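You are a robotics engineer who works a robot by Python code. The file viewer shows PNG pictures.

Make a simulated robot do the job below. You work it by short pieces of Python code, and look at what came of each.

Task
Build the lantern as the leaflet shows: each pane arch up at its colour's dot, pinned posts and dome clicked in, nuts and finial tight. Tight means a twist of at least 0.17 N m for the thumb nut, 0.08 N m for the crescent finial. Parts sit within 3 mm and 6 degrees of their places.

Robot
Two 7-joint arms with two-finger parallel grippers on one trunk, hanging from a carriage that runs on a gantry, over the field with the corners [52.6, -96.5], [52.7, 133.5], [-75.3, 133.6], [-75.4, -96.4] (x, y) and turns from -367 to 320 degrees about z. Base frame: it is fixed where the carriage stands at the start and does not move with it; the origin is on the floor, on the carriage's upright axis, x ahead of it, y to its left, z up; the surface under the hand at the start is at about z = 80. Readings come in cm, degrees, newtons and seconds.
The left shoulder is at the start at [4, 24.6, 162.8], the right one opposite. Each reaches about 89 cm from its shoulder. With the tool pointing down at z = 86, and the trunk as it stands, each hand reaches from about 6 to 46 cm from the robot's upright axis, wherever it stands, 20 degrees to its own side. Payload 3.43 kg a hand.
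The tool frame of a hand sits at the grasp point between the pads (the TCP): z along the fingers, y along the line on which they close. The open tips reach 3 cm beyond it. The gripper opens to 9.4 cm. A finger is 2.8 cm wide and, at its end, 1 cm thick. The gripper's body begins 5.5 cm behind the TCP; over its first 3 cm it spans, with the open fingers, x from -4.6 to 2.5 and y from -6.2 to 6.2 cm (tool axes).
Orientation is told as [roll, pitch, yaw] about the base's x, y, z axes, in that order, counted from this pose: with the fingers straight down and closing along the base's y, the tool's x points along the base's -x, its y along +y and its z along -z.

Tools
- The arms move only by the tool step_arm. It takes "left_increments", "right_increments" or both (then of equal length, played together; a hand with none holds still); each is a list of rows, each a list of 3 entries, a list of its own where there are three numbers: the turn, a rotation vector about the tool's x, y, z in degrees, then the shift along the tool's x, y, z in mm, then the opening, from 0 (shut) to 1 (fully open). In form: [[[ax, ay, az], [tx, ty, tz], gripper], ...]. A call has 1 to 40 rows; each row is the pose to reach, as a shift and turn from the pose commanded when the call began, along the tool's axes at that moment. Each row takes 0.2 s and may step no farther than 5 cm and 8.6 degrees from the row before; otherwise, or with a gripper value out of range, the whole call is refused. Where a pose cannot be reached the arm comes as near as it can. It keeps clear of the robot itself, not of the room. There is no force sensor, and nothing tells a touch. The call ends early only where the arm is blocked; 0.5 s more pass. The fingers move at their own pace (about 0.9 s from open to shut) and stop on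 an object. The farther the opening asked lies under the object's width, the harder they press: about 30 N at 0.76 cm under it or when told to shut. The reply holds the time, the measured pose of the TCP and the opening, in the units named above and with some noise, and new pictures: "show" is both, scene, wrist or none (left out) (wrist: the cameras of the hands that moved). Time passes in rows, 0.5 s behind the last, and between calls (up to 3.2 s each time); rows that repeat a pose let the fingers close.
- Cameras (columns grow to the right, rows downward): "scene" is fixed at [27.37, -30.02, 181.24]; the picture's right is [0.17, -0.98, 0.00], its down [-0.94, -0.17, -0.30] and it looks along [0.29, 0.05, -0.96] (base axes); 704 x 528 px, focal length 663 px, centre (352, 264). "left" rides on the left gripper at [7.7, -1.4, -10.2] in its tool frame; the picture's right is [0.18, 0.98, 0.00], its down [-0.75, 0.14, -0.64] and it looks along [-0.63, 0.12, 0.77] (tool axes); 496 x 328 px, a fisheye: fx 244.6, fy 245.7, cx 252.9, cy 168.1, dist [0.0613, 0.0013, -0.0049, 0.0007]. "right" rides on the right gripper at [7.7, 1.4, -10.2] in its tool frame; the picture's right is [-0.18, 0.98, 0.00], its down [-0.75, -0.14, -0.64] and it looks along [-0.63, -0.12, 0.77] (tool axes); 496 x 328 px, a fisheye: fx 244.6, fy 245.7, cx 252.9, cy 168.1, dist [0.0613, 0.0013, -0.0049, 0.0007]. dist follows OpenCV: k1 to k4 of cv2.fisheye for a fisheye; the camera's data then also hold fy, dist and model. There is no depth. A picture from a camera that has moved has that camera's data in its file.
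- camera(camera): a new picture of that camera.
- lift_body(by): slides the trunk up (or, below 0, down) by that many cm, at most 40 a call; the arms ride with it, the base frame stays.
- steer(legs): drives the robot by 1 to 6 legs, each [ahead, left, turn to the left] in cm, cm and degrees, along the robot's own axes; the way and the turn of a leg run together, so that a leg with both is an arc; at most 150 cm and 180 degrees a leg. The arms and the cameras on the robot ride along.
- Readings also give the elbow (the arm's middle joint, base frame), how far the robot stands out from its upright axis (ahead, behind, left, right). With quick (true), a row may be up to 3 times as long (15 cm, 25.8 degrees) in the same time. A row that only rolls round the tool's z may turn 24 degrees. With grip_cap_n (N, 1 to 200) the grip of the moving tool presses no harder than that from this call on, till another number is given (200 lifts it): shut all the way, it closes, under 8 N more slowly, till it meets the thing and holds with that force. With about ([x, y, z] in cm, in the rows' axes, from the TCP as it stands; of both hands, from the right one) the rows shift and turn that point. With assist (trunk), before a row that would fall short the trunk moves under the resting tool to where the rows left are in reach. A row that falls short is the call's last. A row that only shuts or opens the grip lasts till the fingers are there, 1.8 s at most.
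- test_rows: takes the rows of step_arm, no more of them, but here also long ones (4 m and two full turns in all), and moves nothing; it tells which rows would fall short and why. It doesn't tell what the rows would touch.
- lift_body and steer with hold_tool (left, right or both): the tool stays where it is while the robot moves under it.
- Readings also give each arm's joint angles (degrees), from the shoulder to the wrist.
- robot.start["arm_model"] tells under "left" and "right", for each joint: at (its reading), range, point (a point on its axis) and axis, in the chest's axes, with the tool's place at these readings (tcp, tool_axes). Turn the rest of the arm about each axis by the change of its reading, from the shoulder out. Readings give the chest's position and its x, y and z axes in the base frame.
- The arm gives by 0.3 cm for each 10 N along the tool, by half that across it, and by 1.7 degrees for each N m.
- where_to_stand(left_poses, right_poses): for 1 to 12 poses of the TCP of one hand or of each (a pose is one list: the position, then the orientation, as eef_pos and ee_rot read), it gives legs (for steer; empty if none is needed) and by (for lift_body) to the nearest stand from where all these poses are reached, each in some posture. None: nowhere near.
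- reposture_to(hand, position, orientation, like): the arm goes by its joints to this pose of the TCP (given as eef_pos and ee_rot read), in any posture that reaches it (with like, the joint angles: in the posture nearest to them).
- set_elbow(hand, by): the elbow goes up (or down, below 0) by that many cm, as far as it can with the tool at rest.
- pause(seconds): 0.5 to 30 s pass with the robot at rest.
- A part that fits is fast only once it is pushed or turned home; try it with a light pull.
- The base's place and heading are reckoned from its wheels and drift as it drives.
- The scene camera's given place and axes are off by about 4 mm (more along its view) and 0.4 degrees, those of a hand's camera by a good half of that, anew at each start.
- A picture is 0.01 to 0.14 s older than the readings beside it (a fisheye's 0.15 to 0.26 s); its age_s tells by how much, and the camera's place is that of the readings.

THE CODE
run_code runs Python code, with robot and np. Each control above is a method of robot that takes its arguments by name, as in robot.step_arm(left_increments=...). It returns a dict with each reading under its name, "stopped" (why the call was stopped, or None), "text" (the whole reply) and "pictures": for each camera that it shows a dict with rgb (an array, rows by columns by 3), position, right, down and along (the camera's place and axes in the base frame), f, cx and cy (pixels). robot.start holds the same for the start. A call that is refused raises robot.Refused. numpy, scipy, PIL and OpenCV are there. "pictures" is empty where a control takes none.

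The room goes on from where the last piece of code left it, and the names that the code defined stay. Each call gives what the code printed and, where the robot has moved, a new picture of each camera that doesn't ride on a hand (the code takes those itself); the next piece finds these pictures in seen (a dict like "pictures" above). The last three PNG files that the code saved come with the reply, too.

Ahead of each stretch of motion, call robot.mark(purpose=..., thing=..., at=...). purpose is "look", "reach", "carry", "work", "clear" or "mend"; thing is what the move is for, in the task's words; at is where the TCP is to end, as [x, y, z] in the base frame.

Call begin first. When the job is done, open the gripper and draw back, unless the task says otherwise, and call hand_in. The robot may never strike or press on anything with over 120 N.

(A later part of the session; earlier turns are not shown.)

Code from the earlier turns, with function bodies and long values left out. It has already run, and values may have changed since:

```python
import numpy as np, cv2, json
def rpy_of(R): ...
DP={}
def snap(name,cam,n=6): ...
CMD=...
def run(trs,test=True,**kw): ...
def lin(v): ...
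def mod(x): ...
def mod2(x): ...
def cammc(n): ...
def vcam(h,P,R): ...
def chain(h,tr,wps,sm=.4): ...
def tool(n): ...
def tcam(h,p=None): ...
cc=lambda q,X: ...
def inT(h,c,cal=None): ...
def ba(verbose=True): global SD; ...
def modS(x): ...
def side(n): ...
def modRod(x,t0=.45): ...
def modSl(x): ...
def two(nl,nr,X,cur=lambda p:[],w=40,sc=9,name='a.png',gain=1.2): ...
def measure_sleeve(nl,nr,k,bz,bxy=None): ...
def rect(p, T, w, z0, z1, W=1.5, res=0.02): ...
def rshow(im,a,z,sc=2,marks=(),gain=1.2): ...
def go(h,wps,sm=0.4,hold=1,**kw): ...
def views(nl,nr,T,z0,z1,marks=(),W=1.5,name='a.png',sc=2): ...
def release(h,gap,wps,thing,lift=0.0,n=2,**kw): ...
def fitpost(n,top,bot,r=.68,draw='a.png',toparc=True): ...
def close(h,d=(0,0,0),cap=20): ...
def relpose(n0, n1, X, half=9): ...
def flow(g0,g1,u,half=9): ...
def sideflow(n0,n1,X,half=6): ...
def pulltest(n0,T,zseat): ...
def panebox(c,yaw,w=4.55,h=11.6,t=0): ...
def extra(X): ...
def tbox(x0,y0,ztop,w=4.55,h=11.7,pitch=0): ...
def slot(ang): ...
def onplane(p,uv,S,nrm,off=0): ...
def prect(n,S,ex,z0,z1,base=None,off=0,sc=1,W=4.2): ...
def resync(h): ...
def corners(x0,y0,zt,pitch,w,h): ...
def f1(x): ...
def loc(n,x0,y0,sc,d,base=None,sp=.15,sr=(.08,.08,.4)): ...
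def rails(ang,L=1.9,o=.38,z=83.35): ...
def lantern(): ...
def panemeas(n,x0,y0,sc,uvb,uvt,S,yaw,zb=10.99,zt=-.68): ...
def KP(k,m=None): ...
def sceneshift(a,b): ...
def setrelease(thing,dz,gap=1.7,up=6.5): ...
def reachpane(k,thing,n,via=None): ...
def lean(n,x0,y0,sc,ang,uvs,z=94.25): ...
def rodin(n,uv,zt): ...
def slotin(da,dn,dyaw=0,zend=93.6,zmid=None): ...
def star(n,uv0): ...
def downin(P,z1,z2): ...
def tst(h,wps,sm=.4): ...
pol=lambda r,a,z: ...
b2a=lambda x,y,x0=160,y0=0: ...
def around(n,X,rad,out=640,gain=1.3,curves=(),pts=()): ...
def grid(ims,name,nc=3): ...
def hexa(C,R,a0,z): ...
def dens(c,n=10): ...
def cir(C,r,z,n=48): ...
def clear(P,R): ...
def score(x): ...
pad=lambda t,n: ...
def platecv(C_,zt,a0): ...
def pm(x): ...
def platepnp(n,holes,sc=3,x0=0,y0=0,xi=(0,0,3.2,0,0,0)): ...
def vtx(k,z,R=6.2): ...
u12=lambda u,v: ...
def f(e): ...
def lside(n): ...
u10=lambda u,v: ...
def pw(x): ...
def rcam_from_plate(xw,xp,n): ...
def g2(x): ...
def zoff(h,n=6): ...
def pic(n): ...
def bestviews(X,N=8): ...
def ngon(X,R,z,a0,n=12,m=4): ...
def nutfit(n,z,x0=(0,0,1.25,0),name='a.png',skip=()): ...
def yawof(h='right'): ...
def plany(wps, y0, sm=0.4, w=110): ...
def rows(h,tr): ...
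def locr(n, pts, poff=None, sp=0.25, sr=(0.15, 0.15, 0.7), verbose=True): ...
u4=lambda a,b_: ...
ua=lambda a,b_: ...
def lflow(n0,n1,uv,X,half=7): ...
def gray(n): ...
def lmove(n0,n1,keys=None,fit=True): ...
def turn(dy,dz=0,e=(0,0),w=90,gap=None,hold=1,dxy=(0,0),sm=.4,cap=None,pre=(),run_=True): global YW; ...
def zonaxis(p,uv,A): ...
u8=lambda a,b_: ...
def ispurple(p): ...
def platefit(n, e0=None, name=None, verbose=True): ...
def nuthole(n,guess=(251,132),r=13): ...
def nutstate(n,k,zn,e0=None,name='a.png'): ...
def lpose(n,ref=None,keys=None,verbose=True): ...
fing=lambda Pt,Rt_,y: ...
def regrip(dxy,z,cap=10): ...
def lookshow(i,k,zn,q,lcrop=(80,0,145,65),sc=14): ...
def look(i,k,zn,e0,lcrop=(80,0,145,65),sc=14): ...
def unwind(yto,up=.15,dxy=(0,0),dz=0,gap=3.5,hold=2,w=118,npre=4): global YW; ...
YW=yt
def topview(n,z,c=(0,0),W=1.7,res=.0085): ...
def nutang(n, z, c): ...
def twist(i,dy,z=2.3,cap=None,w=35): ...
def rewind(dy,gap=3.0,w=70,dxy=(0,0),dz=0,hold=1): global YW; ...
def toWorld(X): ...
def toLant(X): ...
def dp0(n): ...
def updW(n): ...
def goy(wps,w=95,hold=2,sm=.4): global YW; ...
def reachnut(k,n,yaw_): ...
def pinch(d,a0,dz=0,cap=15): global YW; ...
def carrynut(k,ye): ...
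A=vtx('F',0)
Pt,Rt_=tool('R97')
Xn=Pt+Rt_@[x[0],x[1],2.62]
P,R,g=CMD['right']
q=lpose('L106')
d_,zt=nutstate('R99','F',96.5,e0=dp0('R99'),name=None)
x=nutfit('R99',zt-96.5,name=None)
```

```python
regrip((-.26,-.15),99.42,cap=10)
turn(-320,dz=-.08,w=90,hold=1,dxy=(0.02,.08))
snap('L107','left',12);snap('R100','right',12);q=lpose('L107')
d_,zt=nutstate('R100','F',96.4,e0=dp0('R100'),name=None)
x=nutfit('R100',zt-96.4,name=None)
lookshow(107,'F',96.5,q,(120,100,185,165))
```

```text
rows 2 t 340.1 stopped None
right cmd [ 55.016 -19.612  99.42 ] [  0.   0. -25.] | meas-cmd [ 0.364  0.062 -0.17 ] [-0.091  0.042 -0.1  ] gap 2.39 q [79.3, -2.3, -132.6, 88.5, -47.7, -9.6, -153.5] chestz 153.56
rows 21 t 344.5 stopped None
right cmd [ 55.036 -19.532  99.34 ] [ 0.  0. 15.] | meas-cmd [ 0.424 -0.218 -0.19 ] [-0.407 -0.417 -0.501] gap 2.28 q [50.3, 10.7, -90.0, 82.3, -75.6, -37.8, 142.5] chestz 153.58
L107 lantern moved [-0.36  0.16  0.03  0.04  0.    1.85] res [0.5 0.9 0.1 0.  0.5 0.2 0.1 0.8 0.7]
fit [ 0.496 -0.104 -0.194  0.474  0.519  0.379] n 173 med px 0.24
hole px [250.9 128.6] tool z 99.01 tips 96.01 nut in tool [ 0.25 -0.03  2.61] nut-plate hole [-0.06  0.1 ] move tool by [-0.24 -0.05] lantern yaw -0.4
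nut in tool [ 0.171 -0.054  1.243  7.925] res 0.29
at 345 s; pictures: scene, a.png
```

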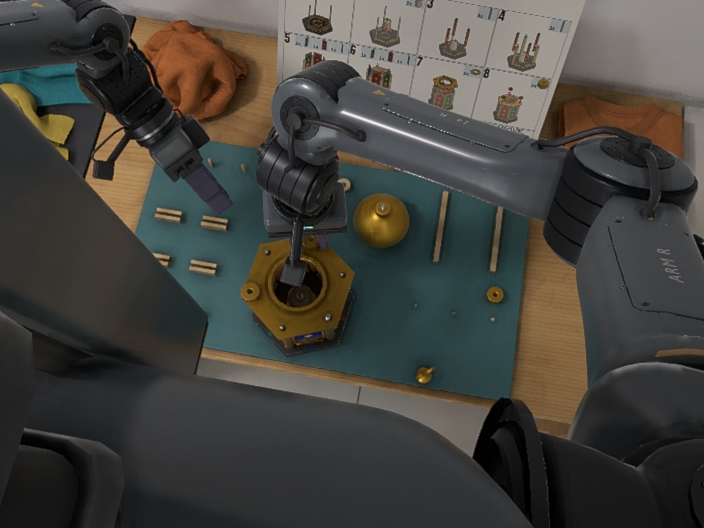

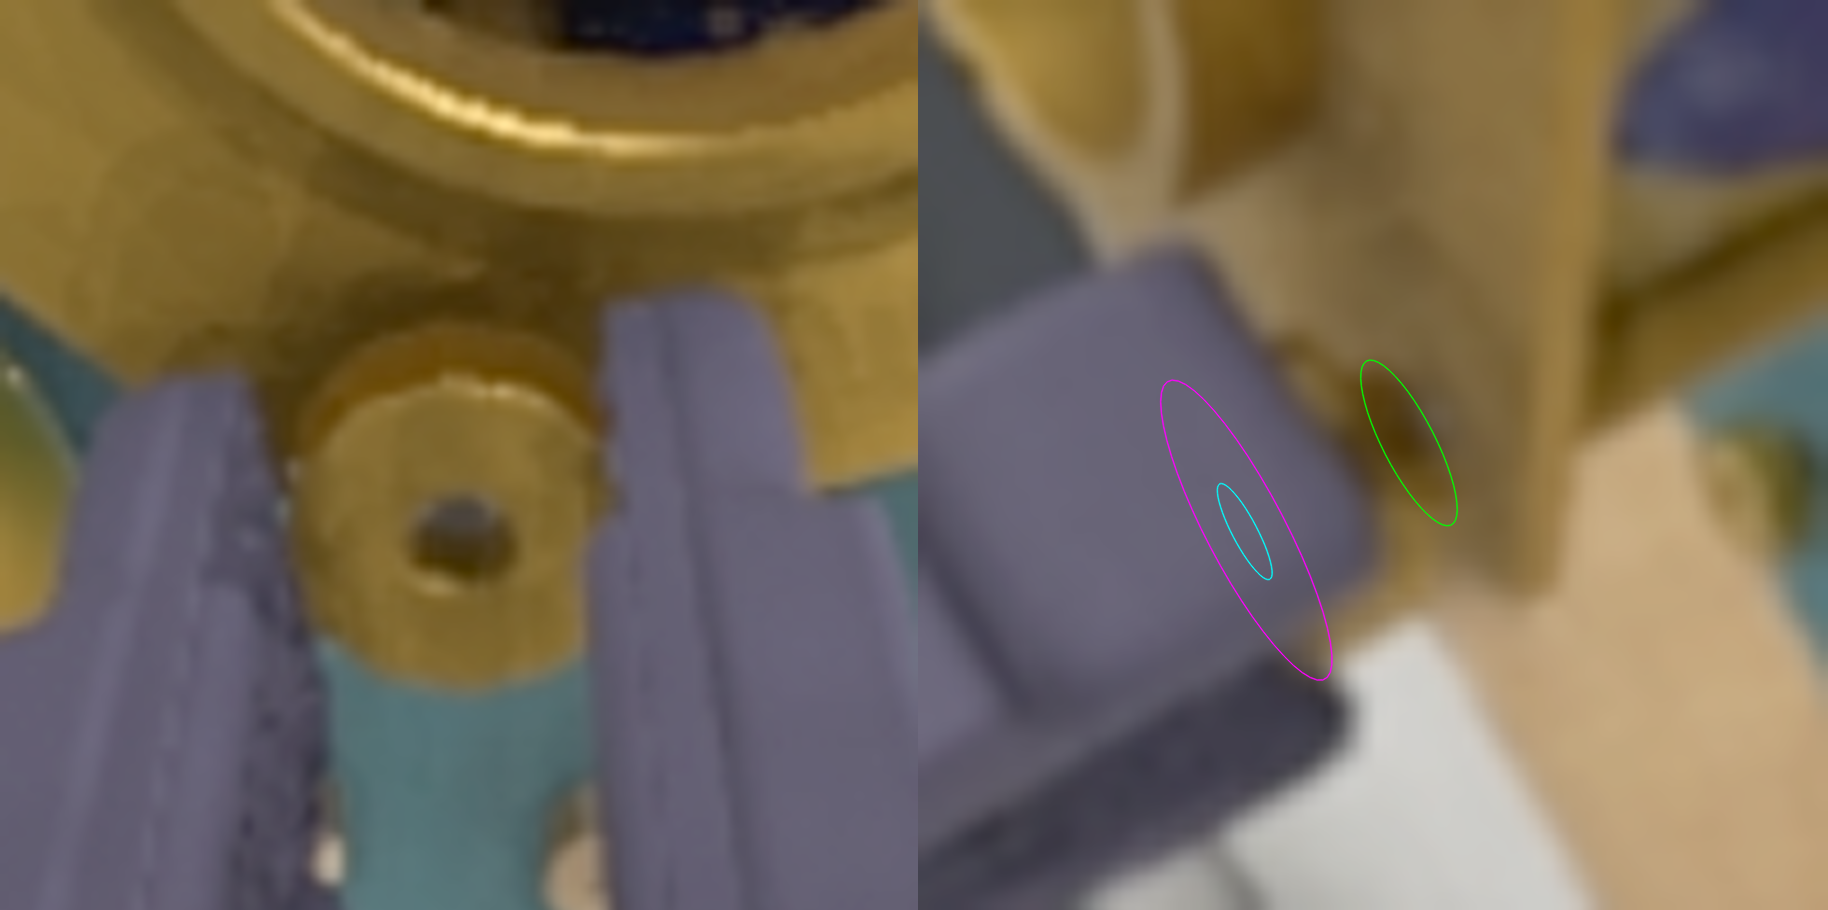

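```python
platefit('R100',np.r_[DP['R100'][:5],-1.5],'b.png')
print(tool('R100')[0],rpy_of(tool('R100')[1]))
```

```text
fit [ 0.52  -0.107 -0.194  0.489  0.599  0.37 ] n 172 med px 0.24
b.png crop [0, 0] scale 4
[ 55.939 -19.696  99.001] [ 0.181  0.153 14.926]
at 345 s; pictures: b.png
```

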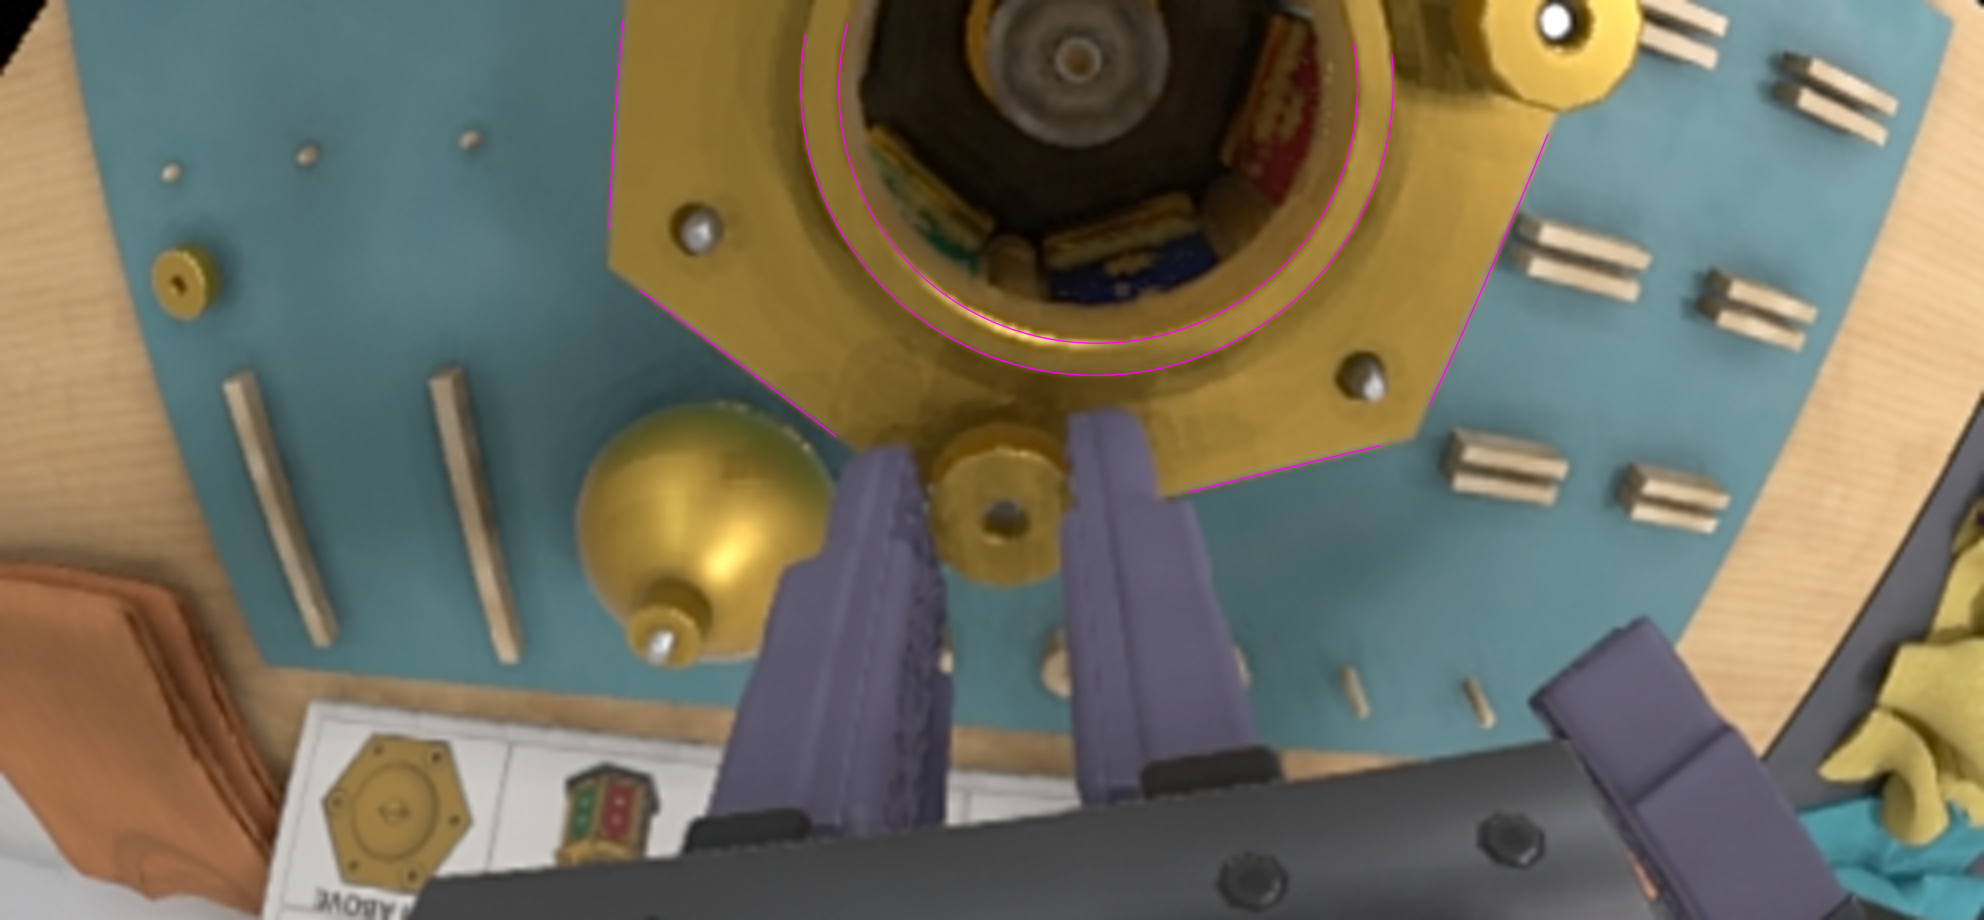

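```python
unwind(335,up=.12,dxy=(-.05,-.15))
snap('L108','left',12);snap('R101','right',12);q=lpose('L108')
d_,zt=nutstate('R101','F',96.4,e0=dp0('R101'),name=None)
x=nutfit('R101',zt-96.4,name=None)
lookshow(108,'F',96.5,q,(120,100,185,165))
```

```text
rows 22 t 349.5 stopped None
right cmd [ 54.986 -19.682  99.46 ] [  0.   0. -25.] | meas-cmd [ 0.214 -0.068 -0.25 ] [ 0.048 -0.133 -0.1  ] gap 3.48 q [80.1, -2.6, -133.6, 89.4, -46.7, -9.6, -152.5] chestz 153.58
L108 lantern moved [-0.31  0.09  0.04  0.04  0.03  1.84] res [0.4 1.2 0.1 0.  0.5 0.1 0.  1.9 0.6]
fit [ 0.572 -0.003 -0.086  0.093  0.345 -1.078] n 193 med px 0.23
hole px [253.9 132.1] tool z 99.16 tips 96.16 nut in tool [-0.12  0.09  2.76] nut-plate hole [-0.01  0.18] move tool by [0.17 0.06] lantern yaw 1.1
nut in tool [-0.184  0.07   1.261 -2.717] res 0.13
at 350 s; pictures: scene, a.png
```

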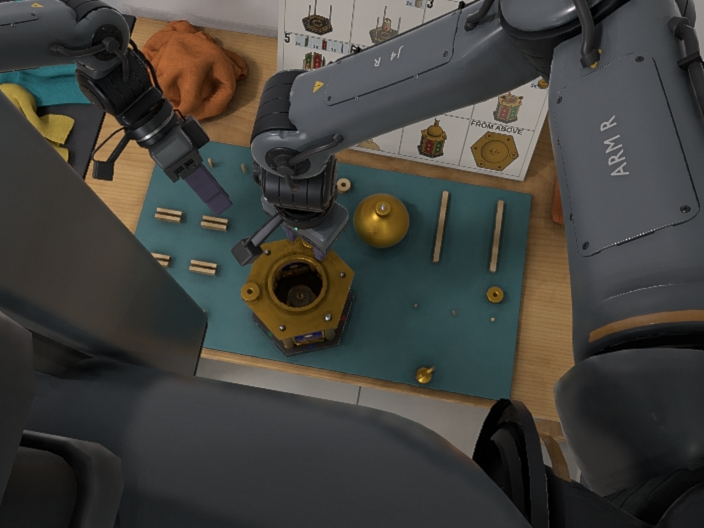

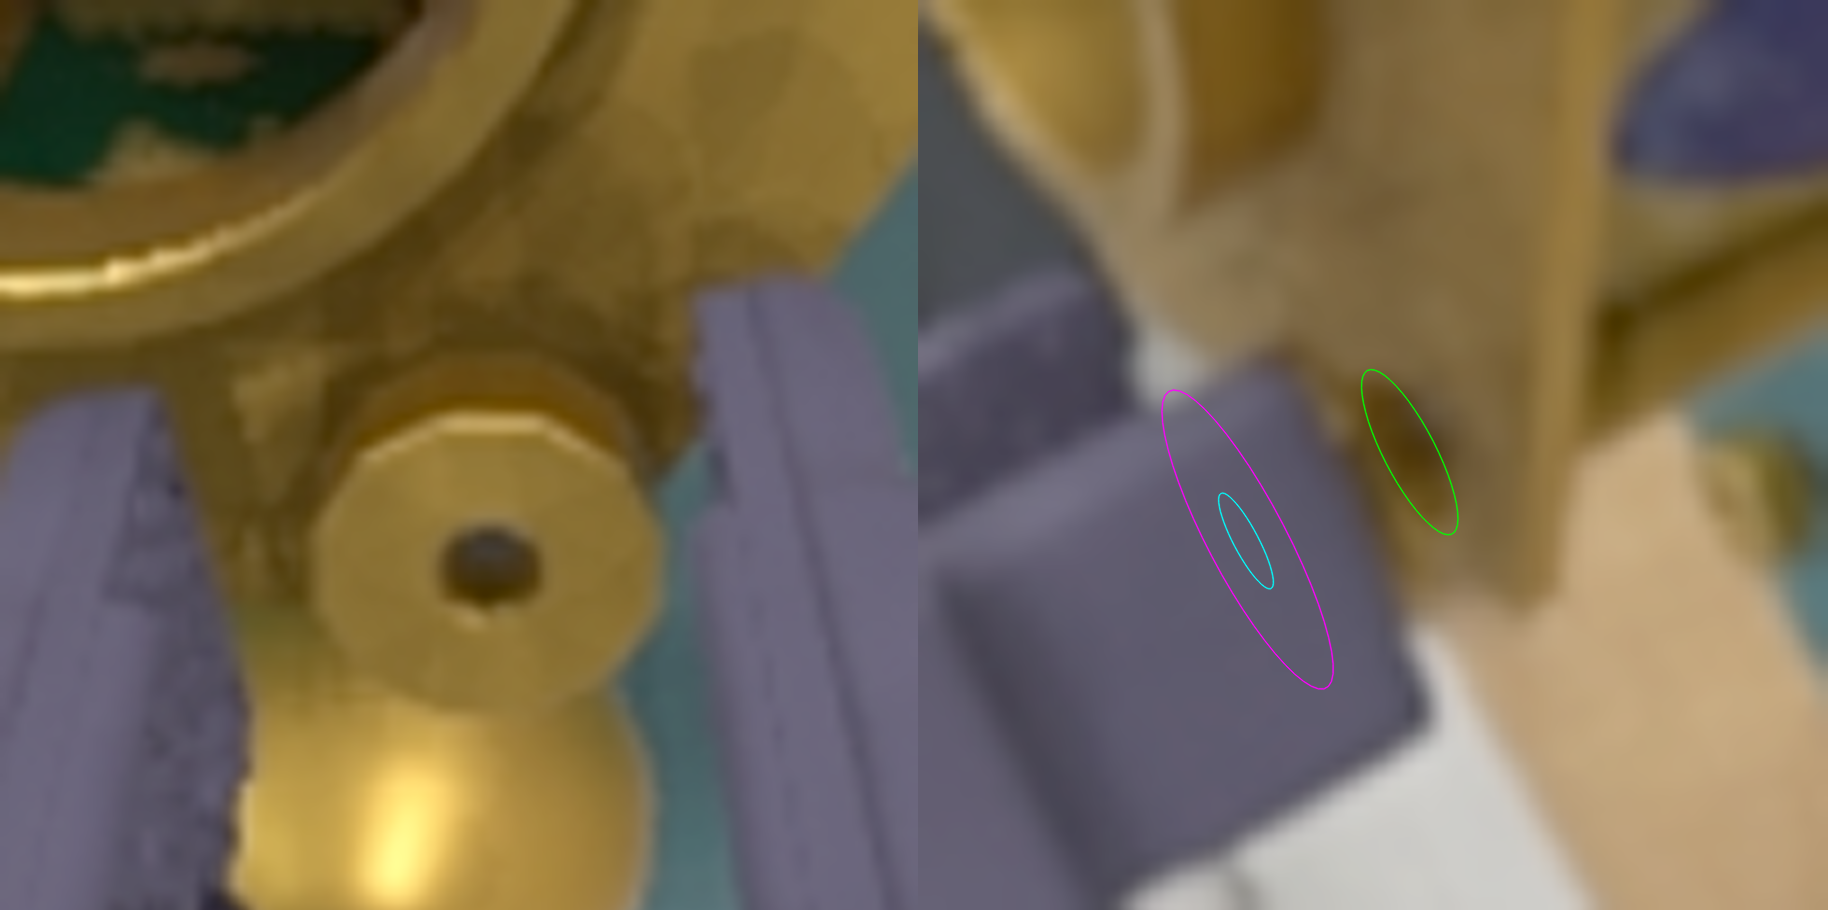

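```python
regrip((.16,.05),99.31,cap=10)
turn(-320,dz=-.02,w=90,hold=1,dxy=(-.08,.2))
snap('L109','left',12);snap('R102','right',12);q=lpose('L109')
d_,zt=nutstate('R102','F',96.3,e0=dp0('R102'),name=None)
x=nutfit('R102',zt-96.3,name=None)
unwind(335,up=.12,dxy=(.08,-.2))
snap('L110','left',12);snap('R103','right',12);q=lpose('L110')
d_,zt=nutstate('R103','F',96.3,e0=dp0('R103'),name=None)
x=nutfit('R103',zt-96.3,name=None)
lookshow(110,'F',96.4,q,(120,100,185,165))
```

```text
rows 2 t 351.1 stopped None
right cmd [ 55.146 -19.632  99.31 ] [  0.   0. -25.] | meas-cmd [ 0.154 -0.018 -0.2  ] [ 0.139 -0.176 -0.3  ] gap 2.29 q [79.9, -2.7, -133.7, 88.9, -46.5, -9.6, -152.7] chestz 153.58
rows 21 t 355.5 stopped None
right cmd [ 55.066 -19.432  99.29 ] [ 0.  0. 15.] | meas-cmd [ 0.424 -0.288 -0.21 ] [-0.677 -0.179 -0.4  ] gap 2.28 q [50.8, 10.3, -90.7, 82.0, -75.7, -37.1, 142.9] chestz 153.54
L109 lantern moved [-0.36  0.17  0.02  0.08  0.09  1.59] res [0.7 0.9 0.1 0.1 0.5 0.2 0.1 0.8 0.4]
fit [ 0.578  0.16  -0.076  0.266  0.409 -0.007] n 175 med px 0.27
hole px [251.1 129.9] tool z 98.90 tips 95.90 nut in tool [ 0.16 -0.03  2.6 ] nut-plate hole [-0.05  0.11] move tool by [-0.16 -0.03] lantern yaw 0.0
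nut in tool [ 0.077 -0.051  1.251 -6.809] res 0.24
rows 22 t 360.5 stopped None
right cmd [ 55.146 -19.632  99.41 ] [  0.   0. -25.] | meas-cmd [ 0.274  0.042 -0.31 ] [-0.042 -0.091 -0.   ] gap 3.5 q [78.5, -1.7, -131.5, 88.2, -48.7, -10.4, -154.5] chestz 153.53
L110 lantern moved [-0.33  0.07  0.03  0.02 -0.01  1.5 ] res [0.3 1.1 0.1 0.  0.4 0.2 0.  2.1 1.1]
fit [ 0.677  0.038 -0.012  0.151  0.487 -1.047] n 192 med px 0.23
hole px [249.6 130.9] tool z 98.97 tips 95.97 nut in tool [ 0.07 -0.15  2.67] nut-plate hole [-0.01  0.19] move tool by [-0.11 -0.06] lantern yaw 1.0
nut in tool [-0.007 -0.178  1.268 11.246] res 0.18
at 361 s; pictures: scene, a.png
```

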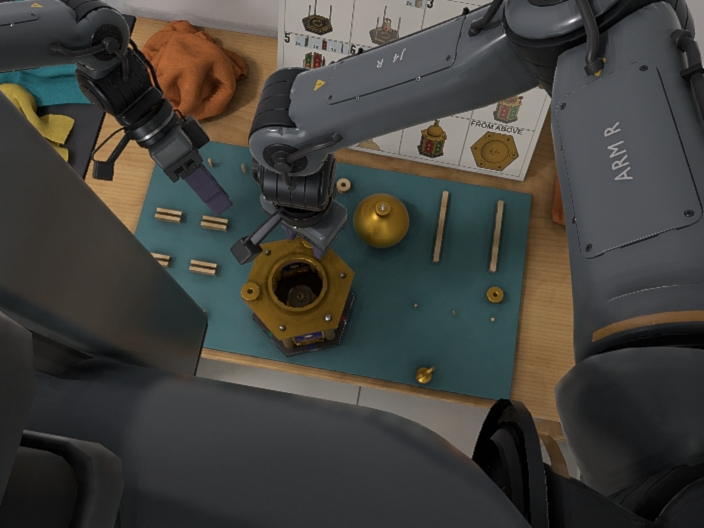

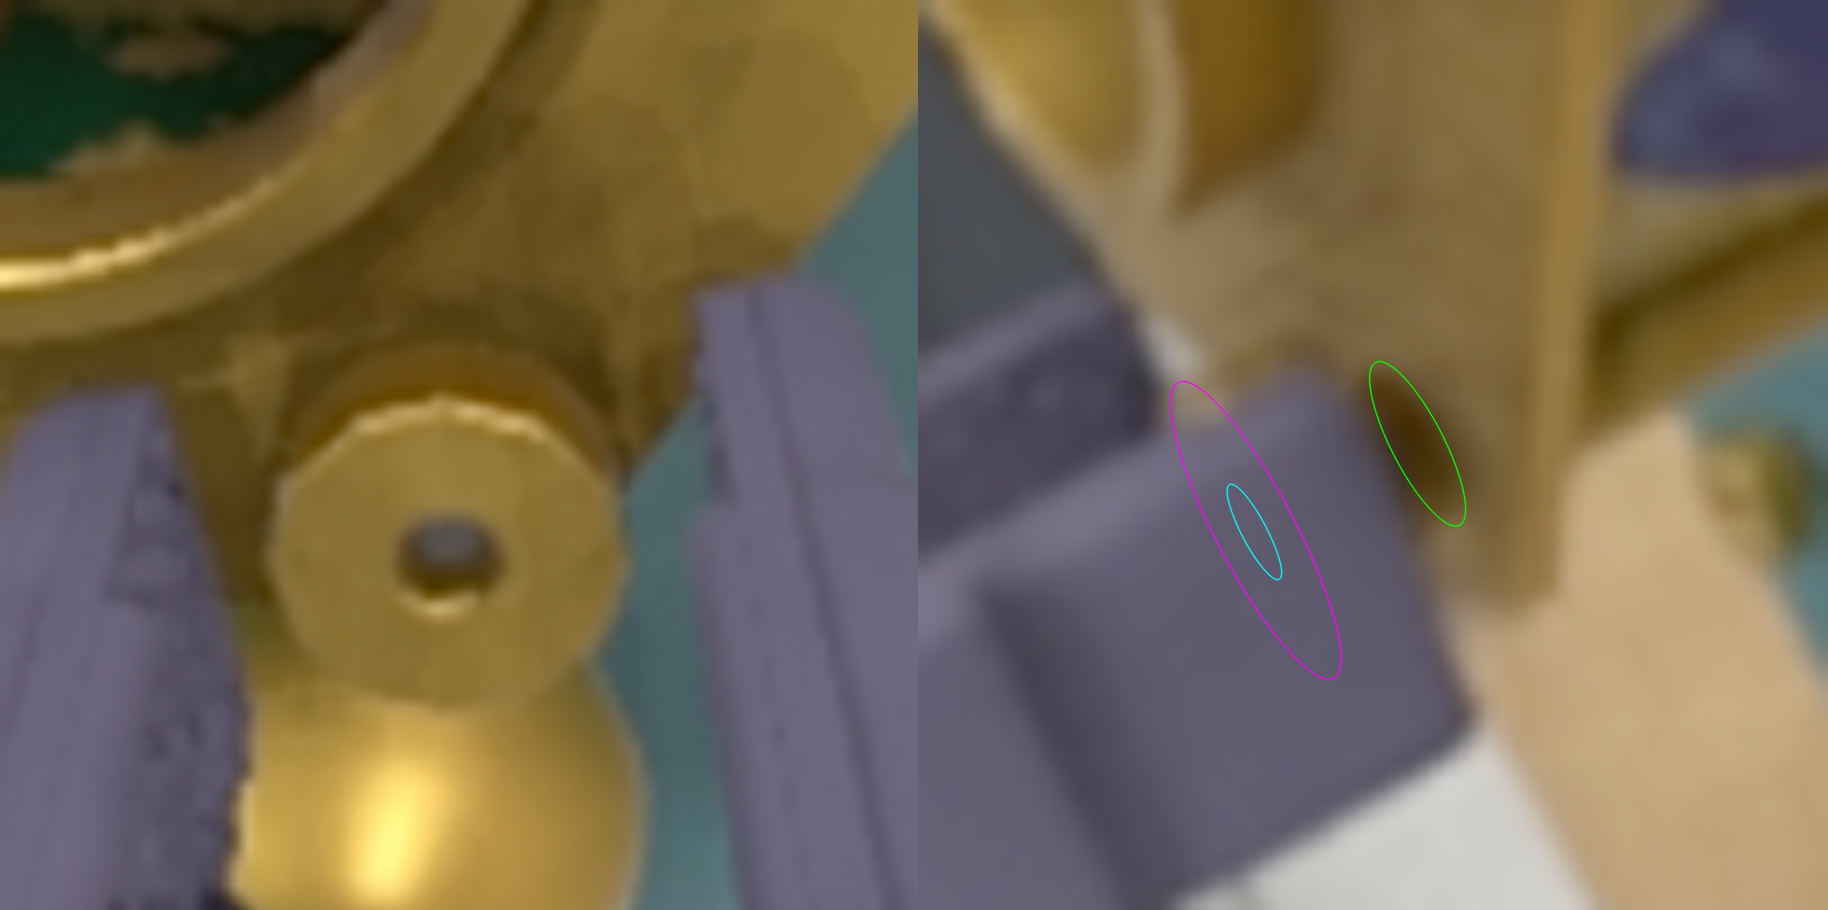

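```python
regrip((-.08,-.06),99.31,cap=5)
turn(-320,dz=0,w=90,hold=1,dxy=(-.08,.24))
snap('L111','left',12);snap('R104','right',12);q=lpose('L111')
d_,zt=nutstate('R104','F',96.2,e0=dp0('R104'),name=None)
x=nutfit('R104',zt-96.2,name=None)
lookshow(111,'F',96.3,q,(120,100,185,165))
```

```text
rows 2 t 363.7 stopped None
right cmd [ 55.066 -19.692  99.31 ] [  0.   0. -25.] | meas-cmd [ 0.224  0.062 -0.32 ] [-0.042 -0.091 -0.1  ] gap 2.34 q [78.4, -1.6, -131.6, 88.4, -48.6, -10.6, -154.3] chestz 153.53
rows 21 t 368.1 stopped None
right cmd [ 54.986 -19.452  99.31 ] [ 0.  0. 15.] | meas-cmd [ 0.584 -0.388 -0.16 ] [-0.432 -0.321 -0.301] gap 2.29 q [49.6, 10.7, -88.7, 82.2, -76.4, -38.5, 141.8] chestz 153.48
L111 lantern moved [-0.48  0.1   0.06 -0.   -0.19  0.68] res [0.6 1.  0.1 0.1 0.2 0.1 0.1 0.9 0.6]
fit [ 0.538 -0.011 -0.12   0.339  0.425  1.101] n 171 med px 0.21
hole px [250.1 124.1] tool z 98.95 tips 95.95 nut in tool [ 0.49 -0.03  2.75] nut-plate hole [-0.06  0.1 ] move tool by [-0.47 -0.12] lantern yaw -1.1
nut in tool [ 0.41  -0.064  1.251  8.646] res 0.25
at 368 s; pictures: scene, a.png
```

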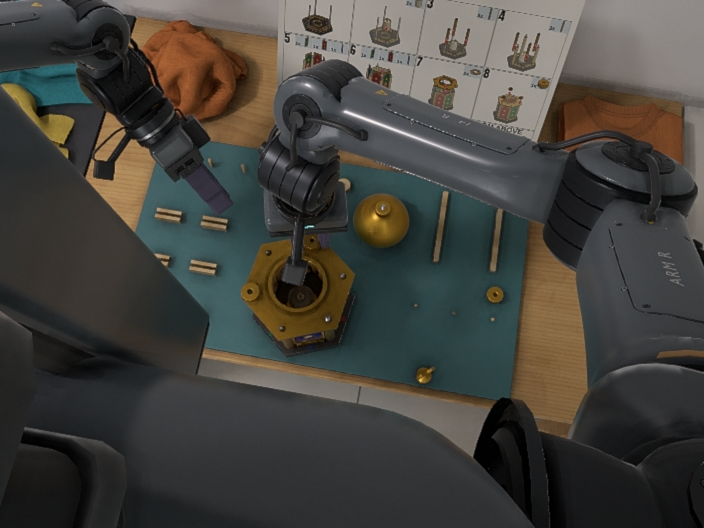

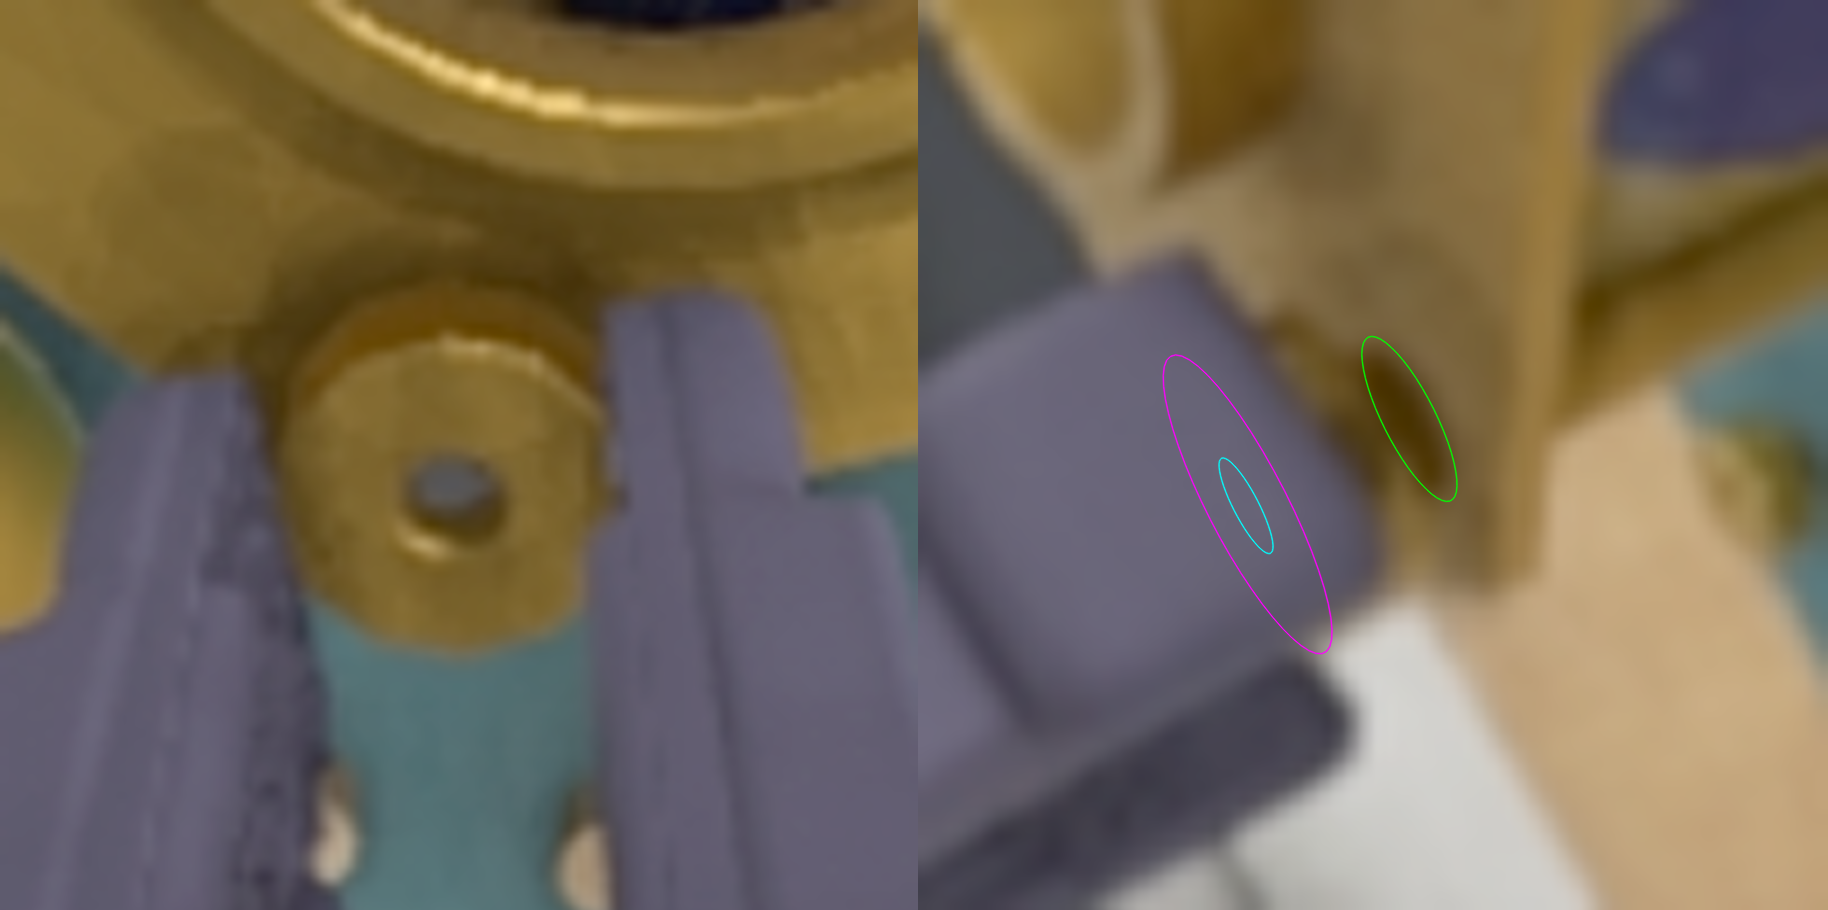

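```python
unwind(335,up=.18,dxy=(0.0,-.3))
snap('L112','left',12);snap('R105','right',12);q=lpose('L112')
d_,zt=nutstate('R105','F',96.19,e0=dp0('R105'),name=None)
x=nutfit('R105',zt-96.19,name=None)
lookshow(112,'F',96.3,q,(120,100,185,165))
```

```text
rows 22 t 373.1 stopped None
right cmd [ 54.986 -19.752  99.49 ] [  0.   0. -25.] | meas-cmd [ 0.254  0.012 -0.17 ] [ 0.229 -0.218 -0.1  ] gap 3.51 q [79.9, -2.0, -132.8, 89.5, -47.4, -9.9, -153.1] chestz 153.37
L112 lantern moved [-0.36 -0.01  0.04  0.04  0.02  0.91] res [0.4 0.9 0.1 0.  0.2 0.2 0.  0.4 0.5]
fit [ 0.655  0.094 -0.113  0.073  0.407 -0.328] n 190 med px 0.24
hole px [249.9 129.1] tool z 99.19 tips 96.19 nut in tool [-0.01 -0.15  3.  ] nut-plate hole [-0.    0.16] move tool by [-0.04 -0.09] lantern yaw 0.3
nut in tool [-0.082 -0.159  1.269 -2.626] res 0.19
at 373 s; pictures: scene, a.png
```

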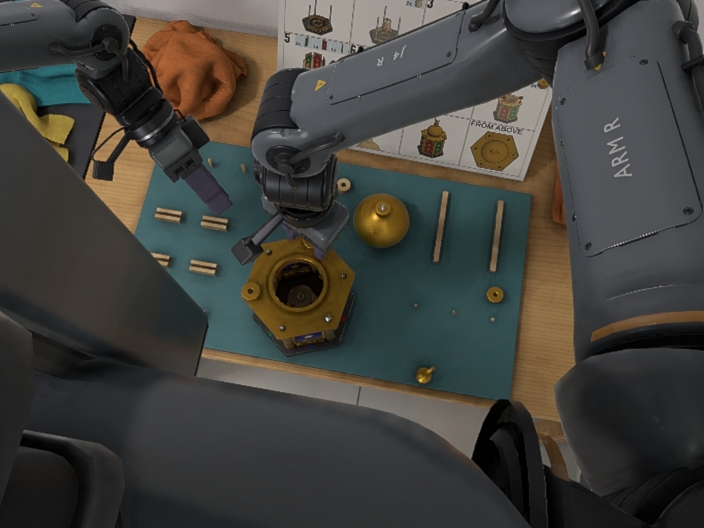

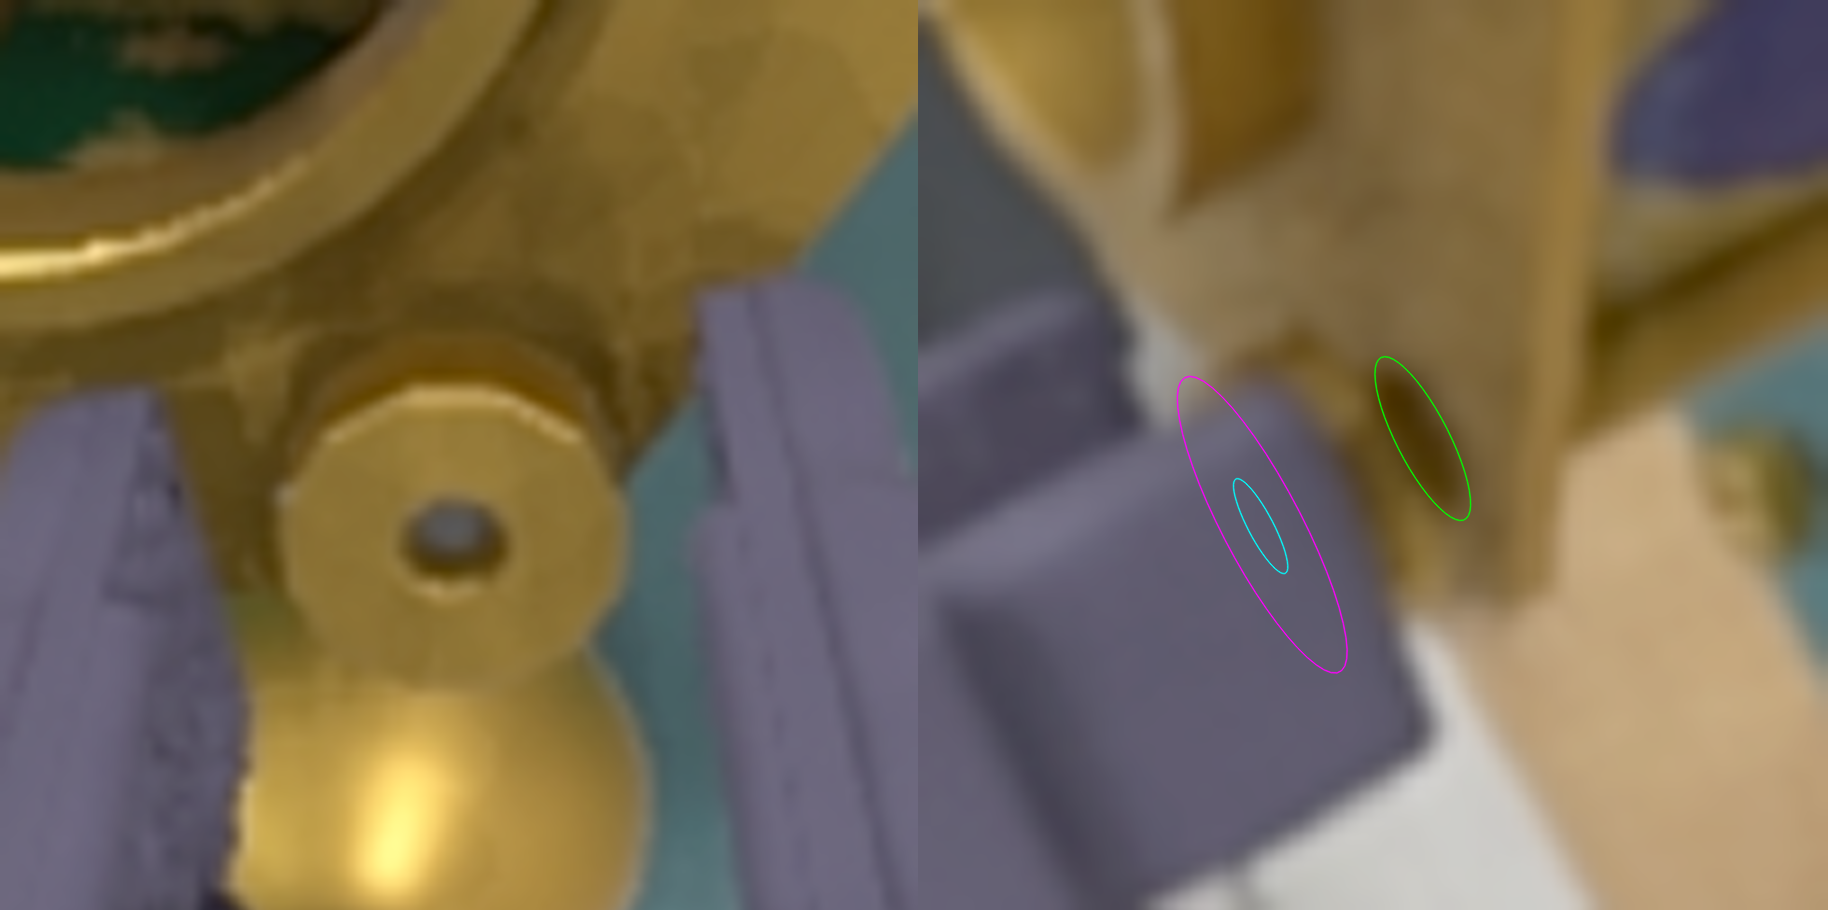

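```python
regrip((.02,-.08),99.33,cap=5)
turn(-185,dz=0,w=80,hold=2,dxy=(-.06,.12))
snap('L113','left',12);snap('R106','right',12);q=lpose('L113')
d_,zt=nutstate('R106','F',96.14,e0=dp0('R106'),name='b.png')
x=nutfit('R106',zt-96.14,name=None)
lookshow(113,'F',96.24,q,(120,100,185,165))
```

```text
rows 2 t 375.0 stopped None
right cmd [ 55.006 -19.832  99.33 ] [  0.   0. -25.] | meas-cmd [ 0.304 -0.038 -0.22 ] [ 0.272 -0.127 -0.2  ] gap 2.3 q [79.7, -1.9, -132.9, 89.3, -47.2, -10.0, -153.2] chestz 153.37
rows 16 t 378.3 stopped None
right cmd [ 54.946 -19.712  99.33 ] [  0.   0. 150.] | meas-cmd [ 0.154 -0.048 -0.15 ] [-0.05  -0.086 -0.4  ] gap 2.44 q [53.0, 10.9, -93.9, 83.7, -73.6, -34.8, 9.5] chestz 153.37
L113 lantern moved [-0.34 -0.02  0.04  0.06  0.02  0.99] res [0.2 0.9 0.1 0.  0.3 0.2 0.1 0.3 0.5]
fit [ 0.076  0.076  0.041  0.965 -0.933  0.588] n 110 med px 0.25
b.png crop [0, 0] scale 4
hole px [249.9 123.6] tool z 99.14 tips 96.14 nut in tool [ 0.38 -0.07  3.01] nut-plate hole [-0.01  0.21] move tool by [ 0.34 -0.17] lantern yaw -0.6
nut in tool [  0.068  -0.148   1.295 -11.882] res 0.35
at 378 s; pictures: scene, b.png, a.png
```

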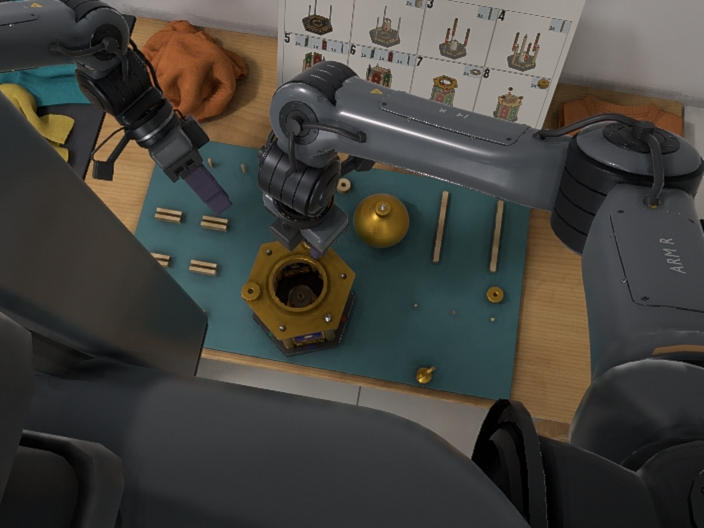

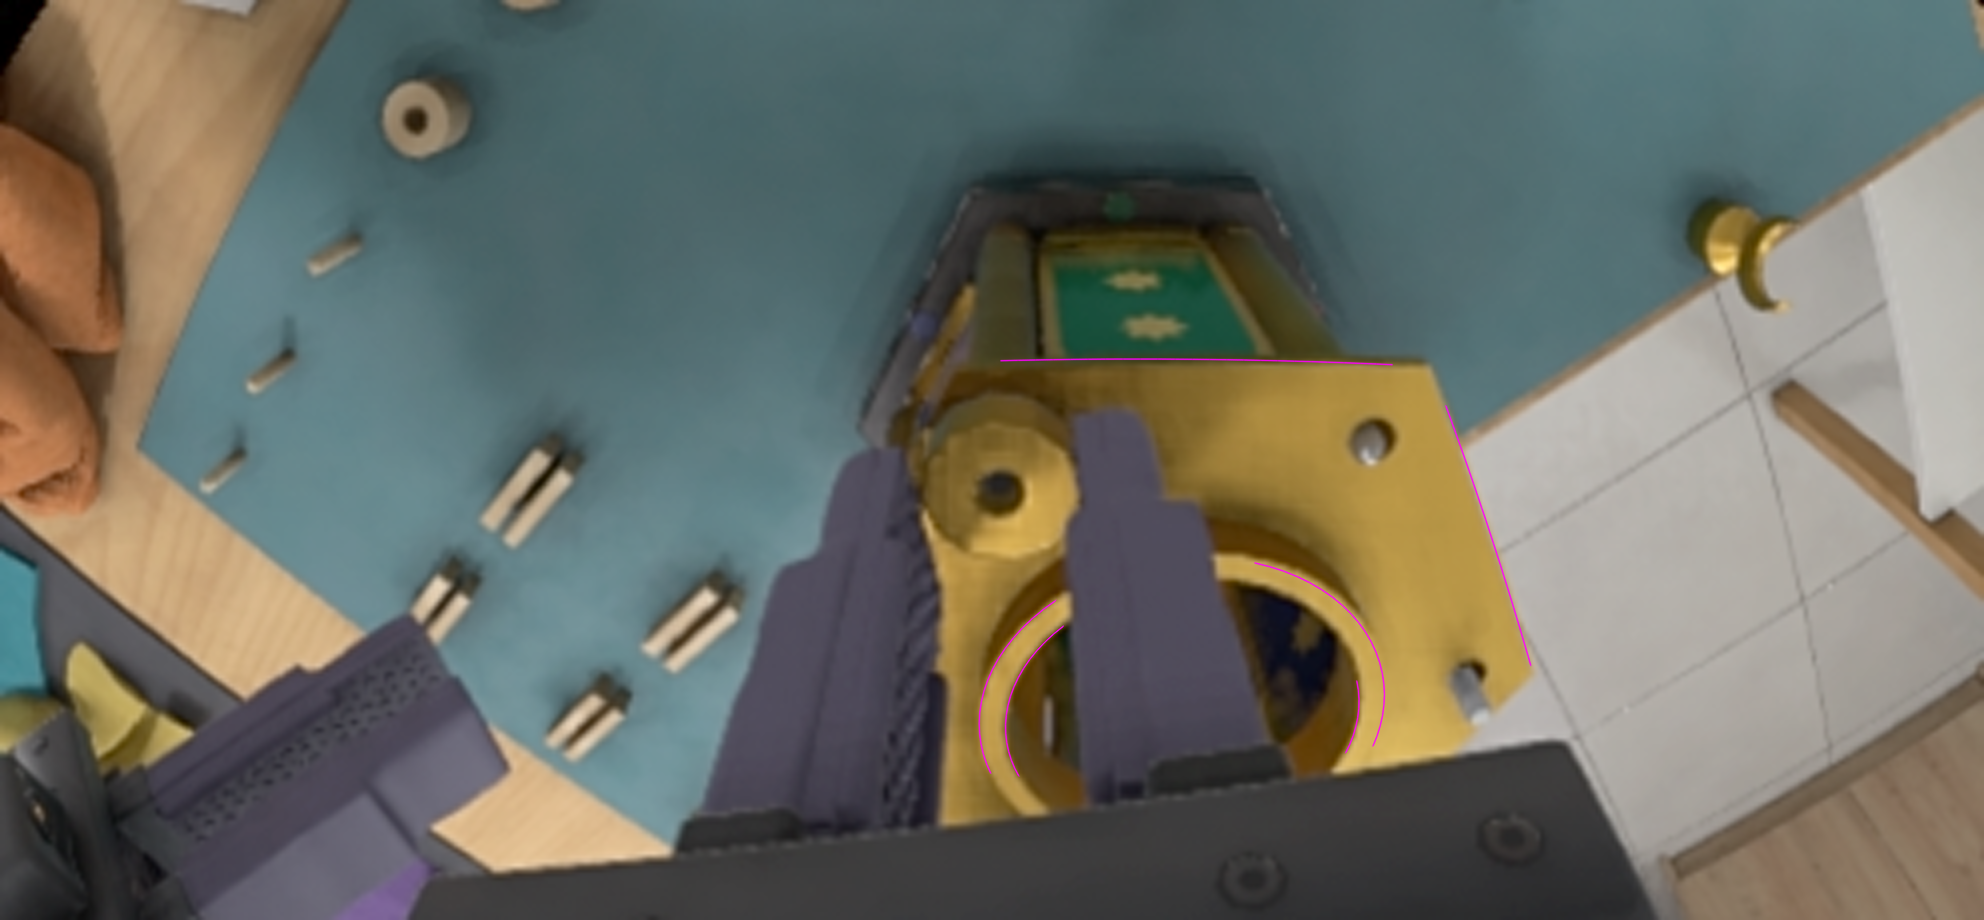

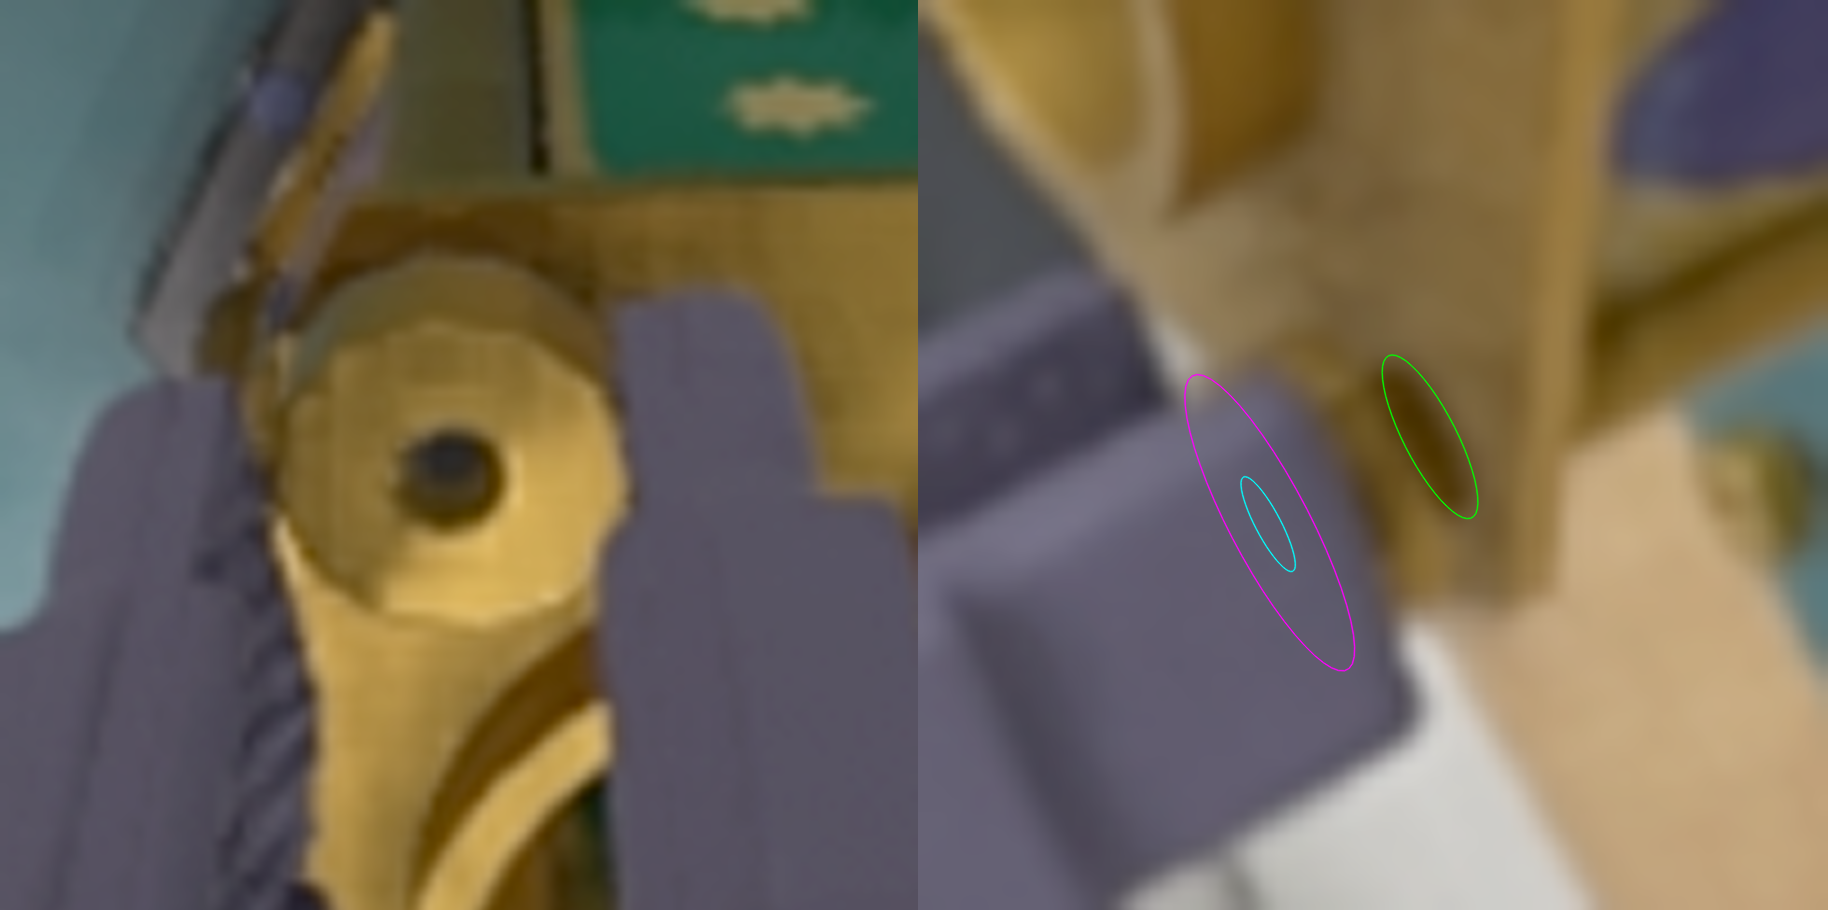

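```python
P,R,g=CMD['right']
pre=[(P,R,2.95)]*4;old=CMD['right'];CMD['right']=list(pre[-1])
tr=plany([((P[0]+.22,P[1]-.13,P[2]),172,2.95,3),((P[0]+.26,P[1]-.14,98.8),197,2.95,3)],YW,w=70);CMD['right']=old
run({'right':pre+tr+[tr[-1]]*2},quick=True);YW=197
snap('L114','left',12);snap('R107','right',12);q=lpose('L114')
d_,zt=nutstate('R107','F',96.13,e0=dp0('R107'),name=None)
x=nutfit('R107',zt-96.13,name='b.png');print(nutang('R107',zt-96.13,x))
lookshow(114,'F',96.24,q,(120,100,185,165))
```

```text
rows 12 t 381.3 stopped None
right cmd [ 55.206 -19.852  98.8  ] [   0.    0. -163.] | meas-cmd [ 0.274 -0.078 -0.24 ] [ 0.058 -0.191 -0.3  ] gap 2.88 q [59.0, 9.5, -103.2, 83.7, -67.7, -28.5, -34.4] chestz 153.37
L114 lantern moved [-0.36  0.03  0.06  0.06  0.05  0.87] res [0.6 0.8 0.2 0.  0.2 0.1 0.  0.8 0.4]
fit [ 0.43   0.273  0.168 -1.612 -0.028 -0.357] n 55 med px 0.11
hole px [249.9 132.9] tool z 98.71 tips 95.71 nut in tool [-0.02 -0.14  2.58] nut-plate hole [0.12 0.11] move tool by [-0.05  0.09] lantern yaw 0.4
nut in tool [-0.094 -0.173  1.274 -7.86 ] res 0.17
b.png crop [180, 60] scale 10
(np.float64(-10.009596147698655), np.float64(0.013189940716691334), np.float64(0.01282525669378532))
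at 381 s; pictures: scene, b.png, a.png
```

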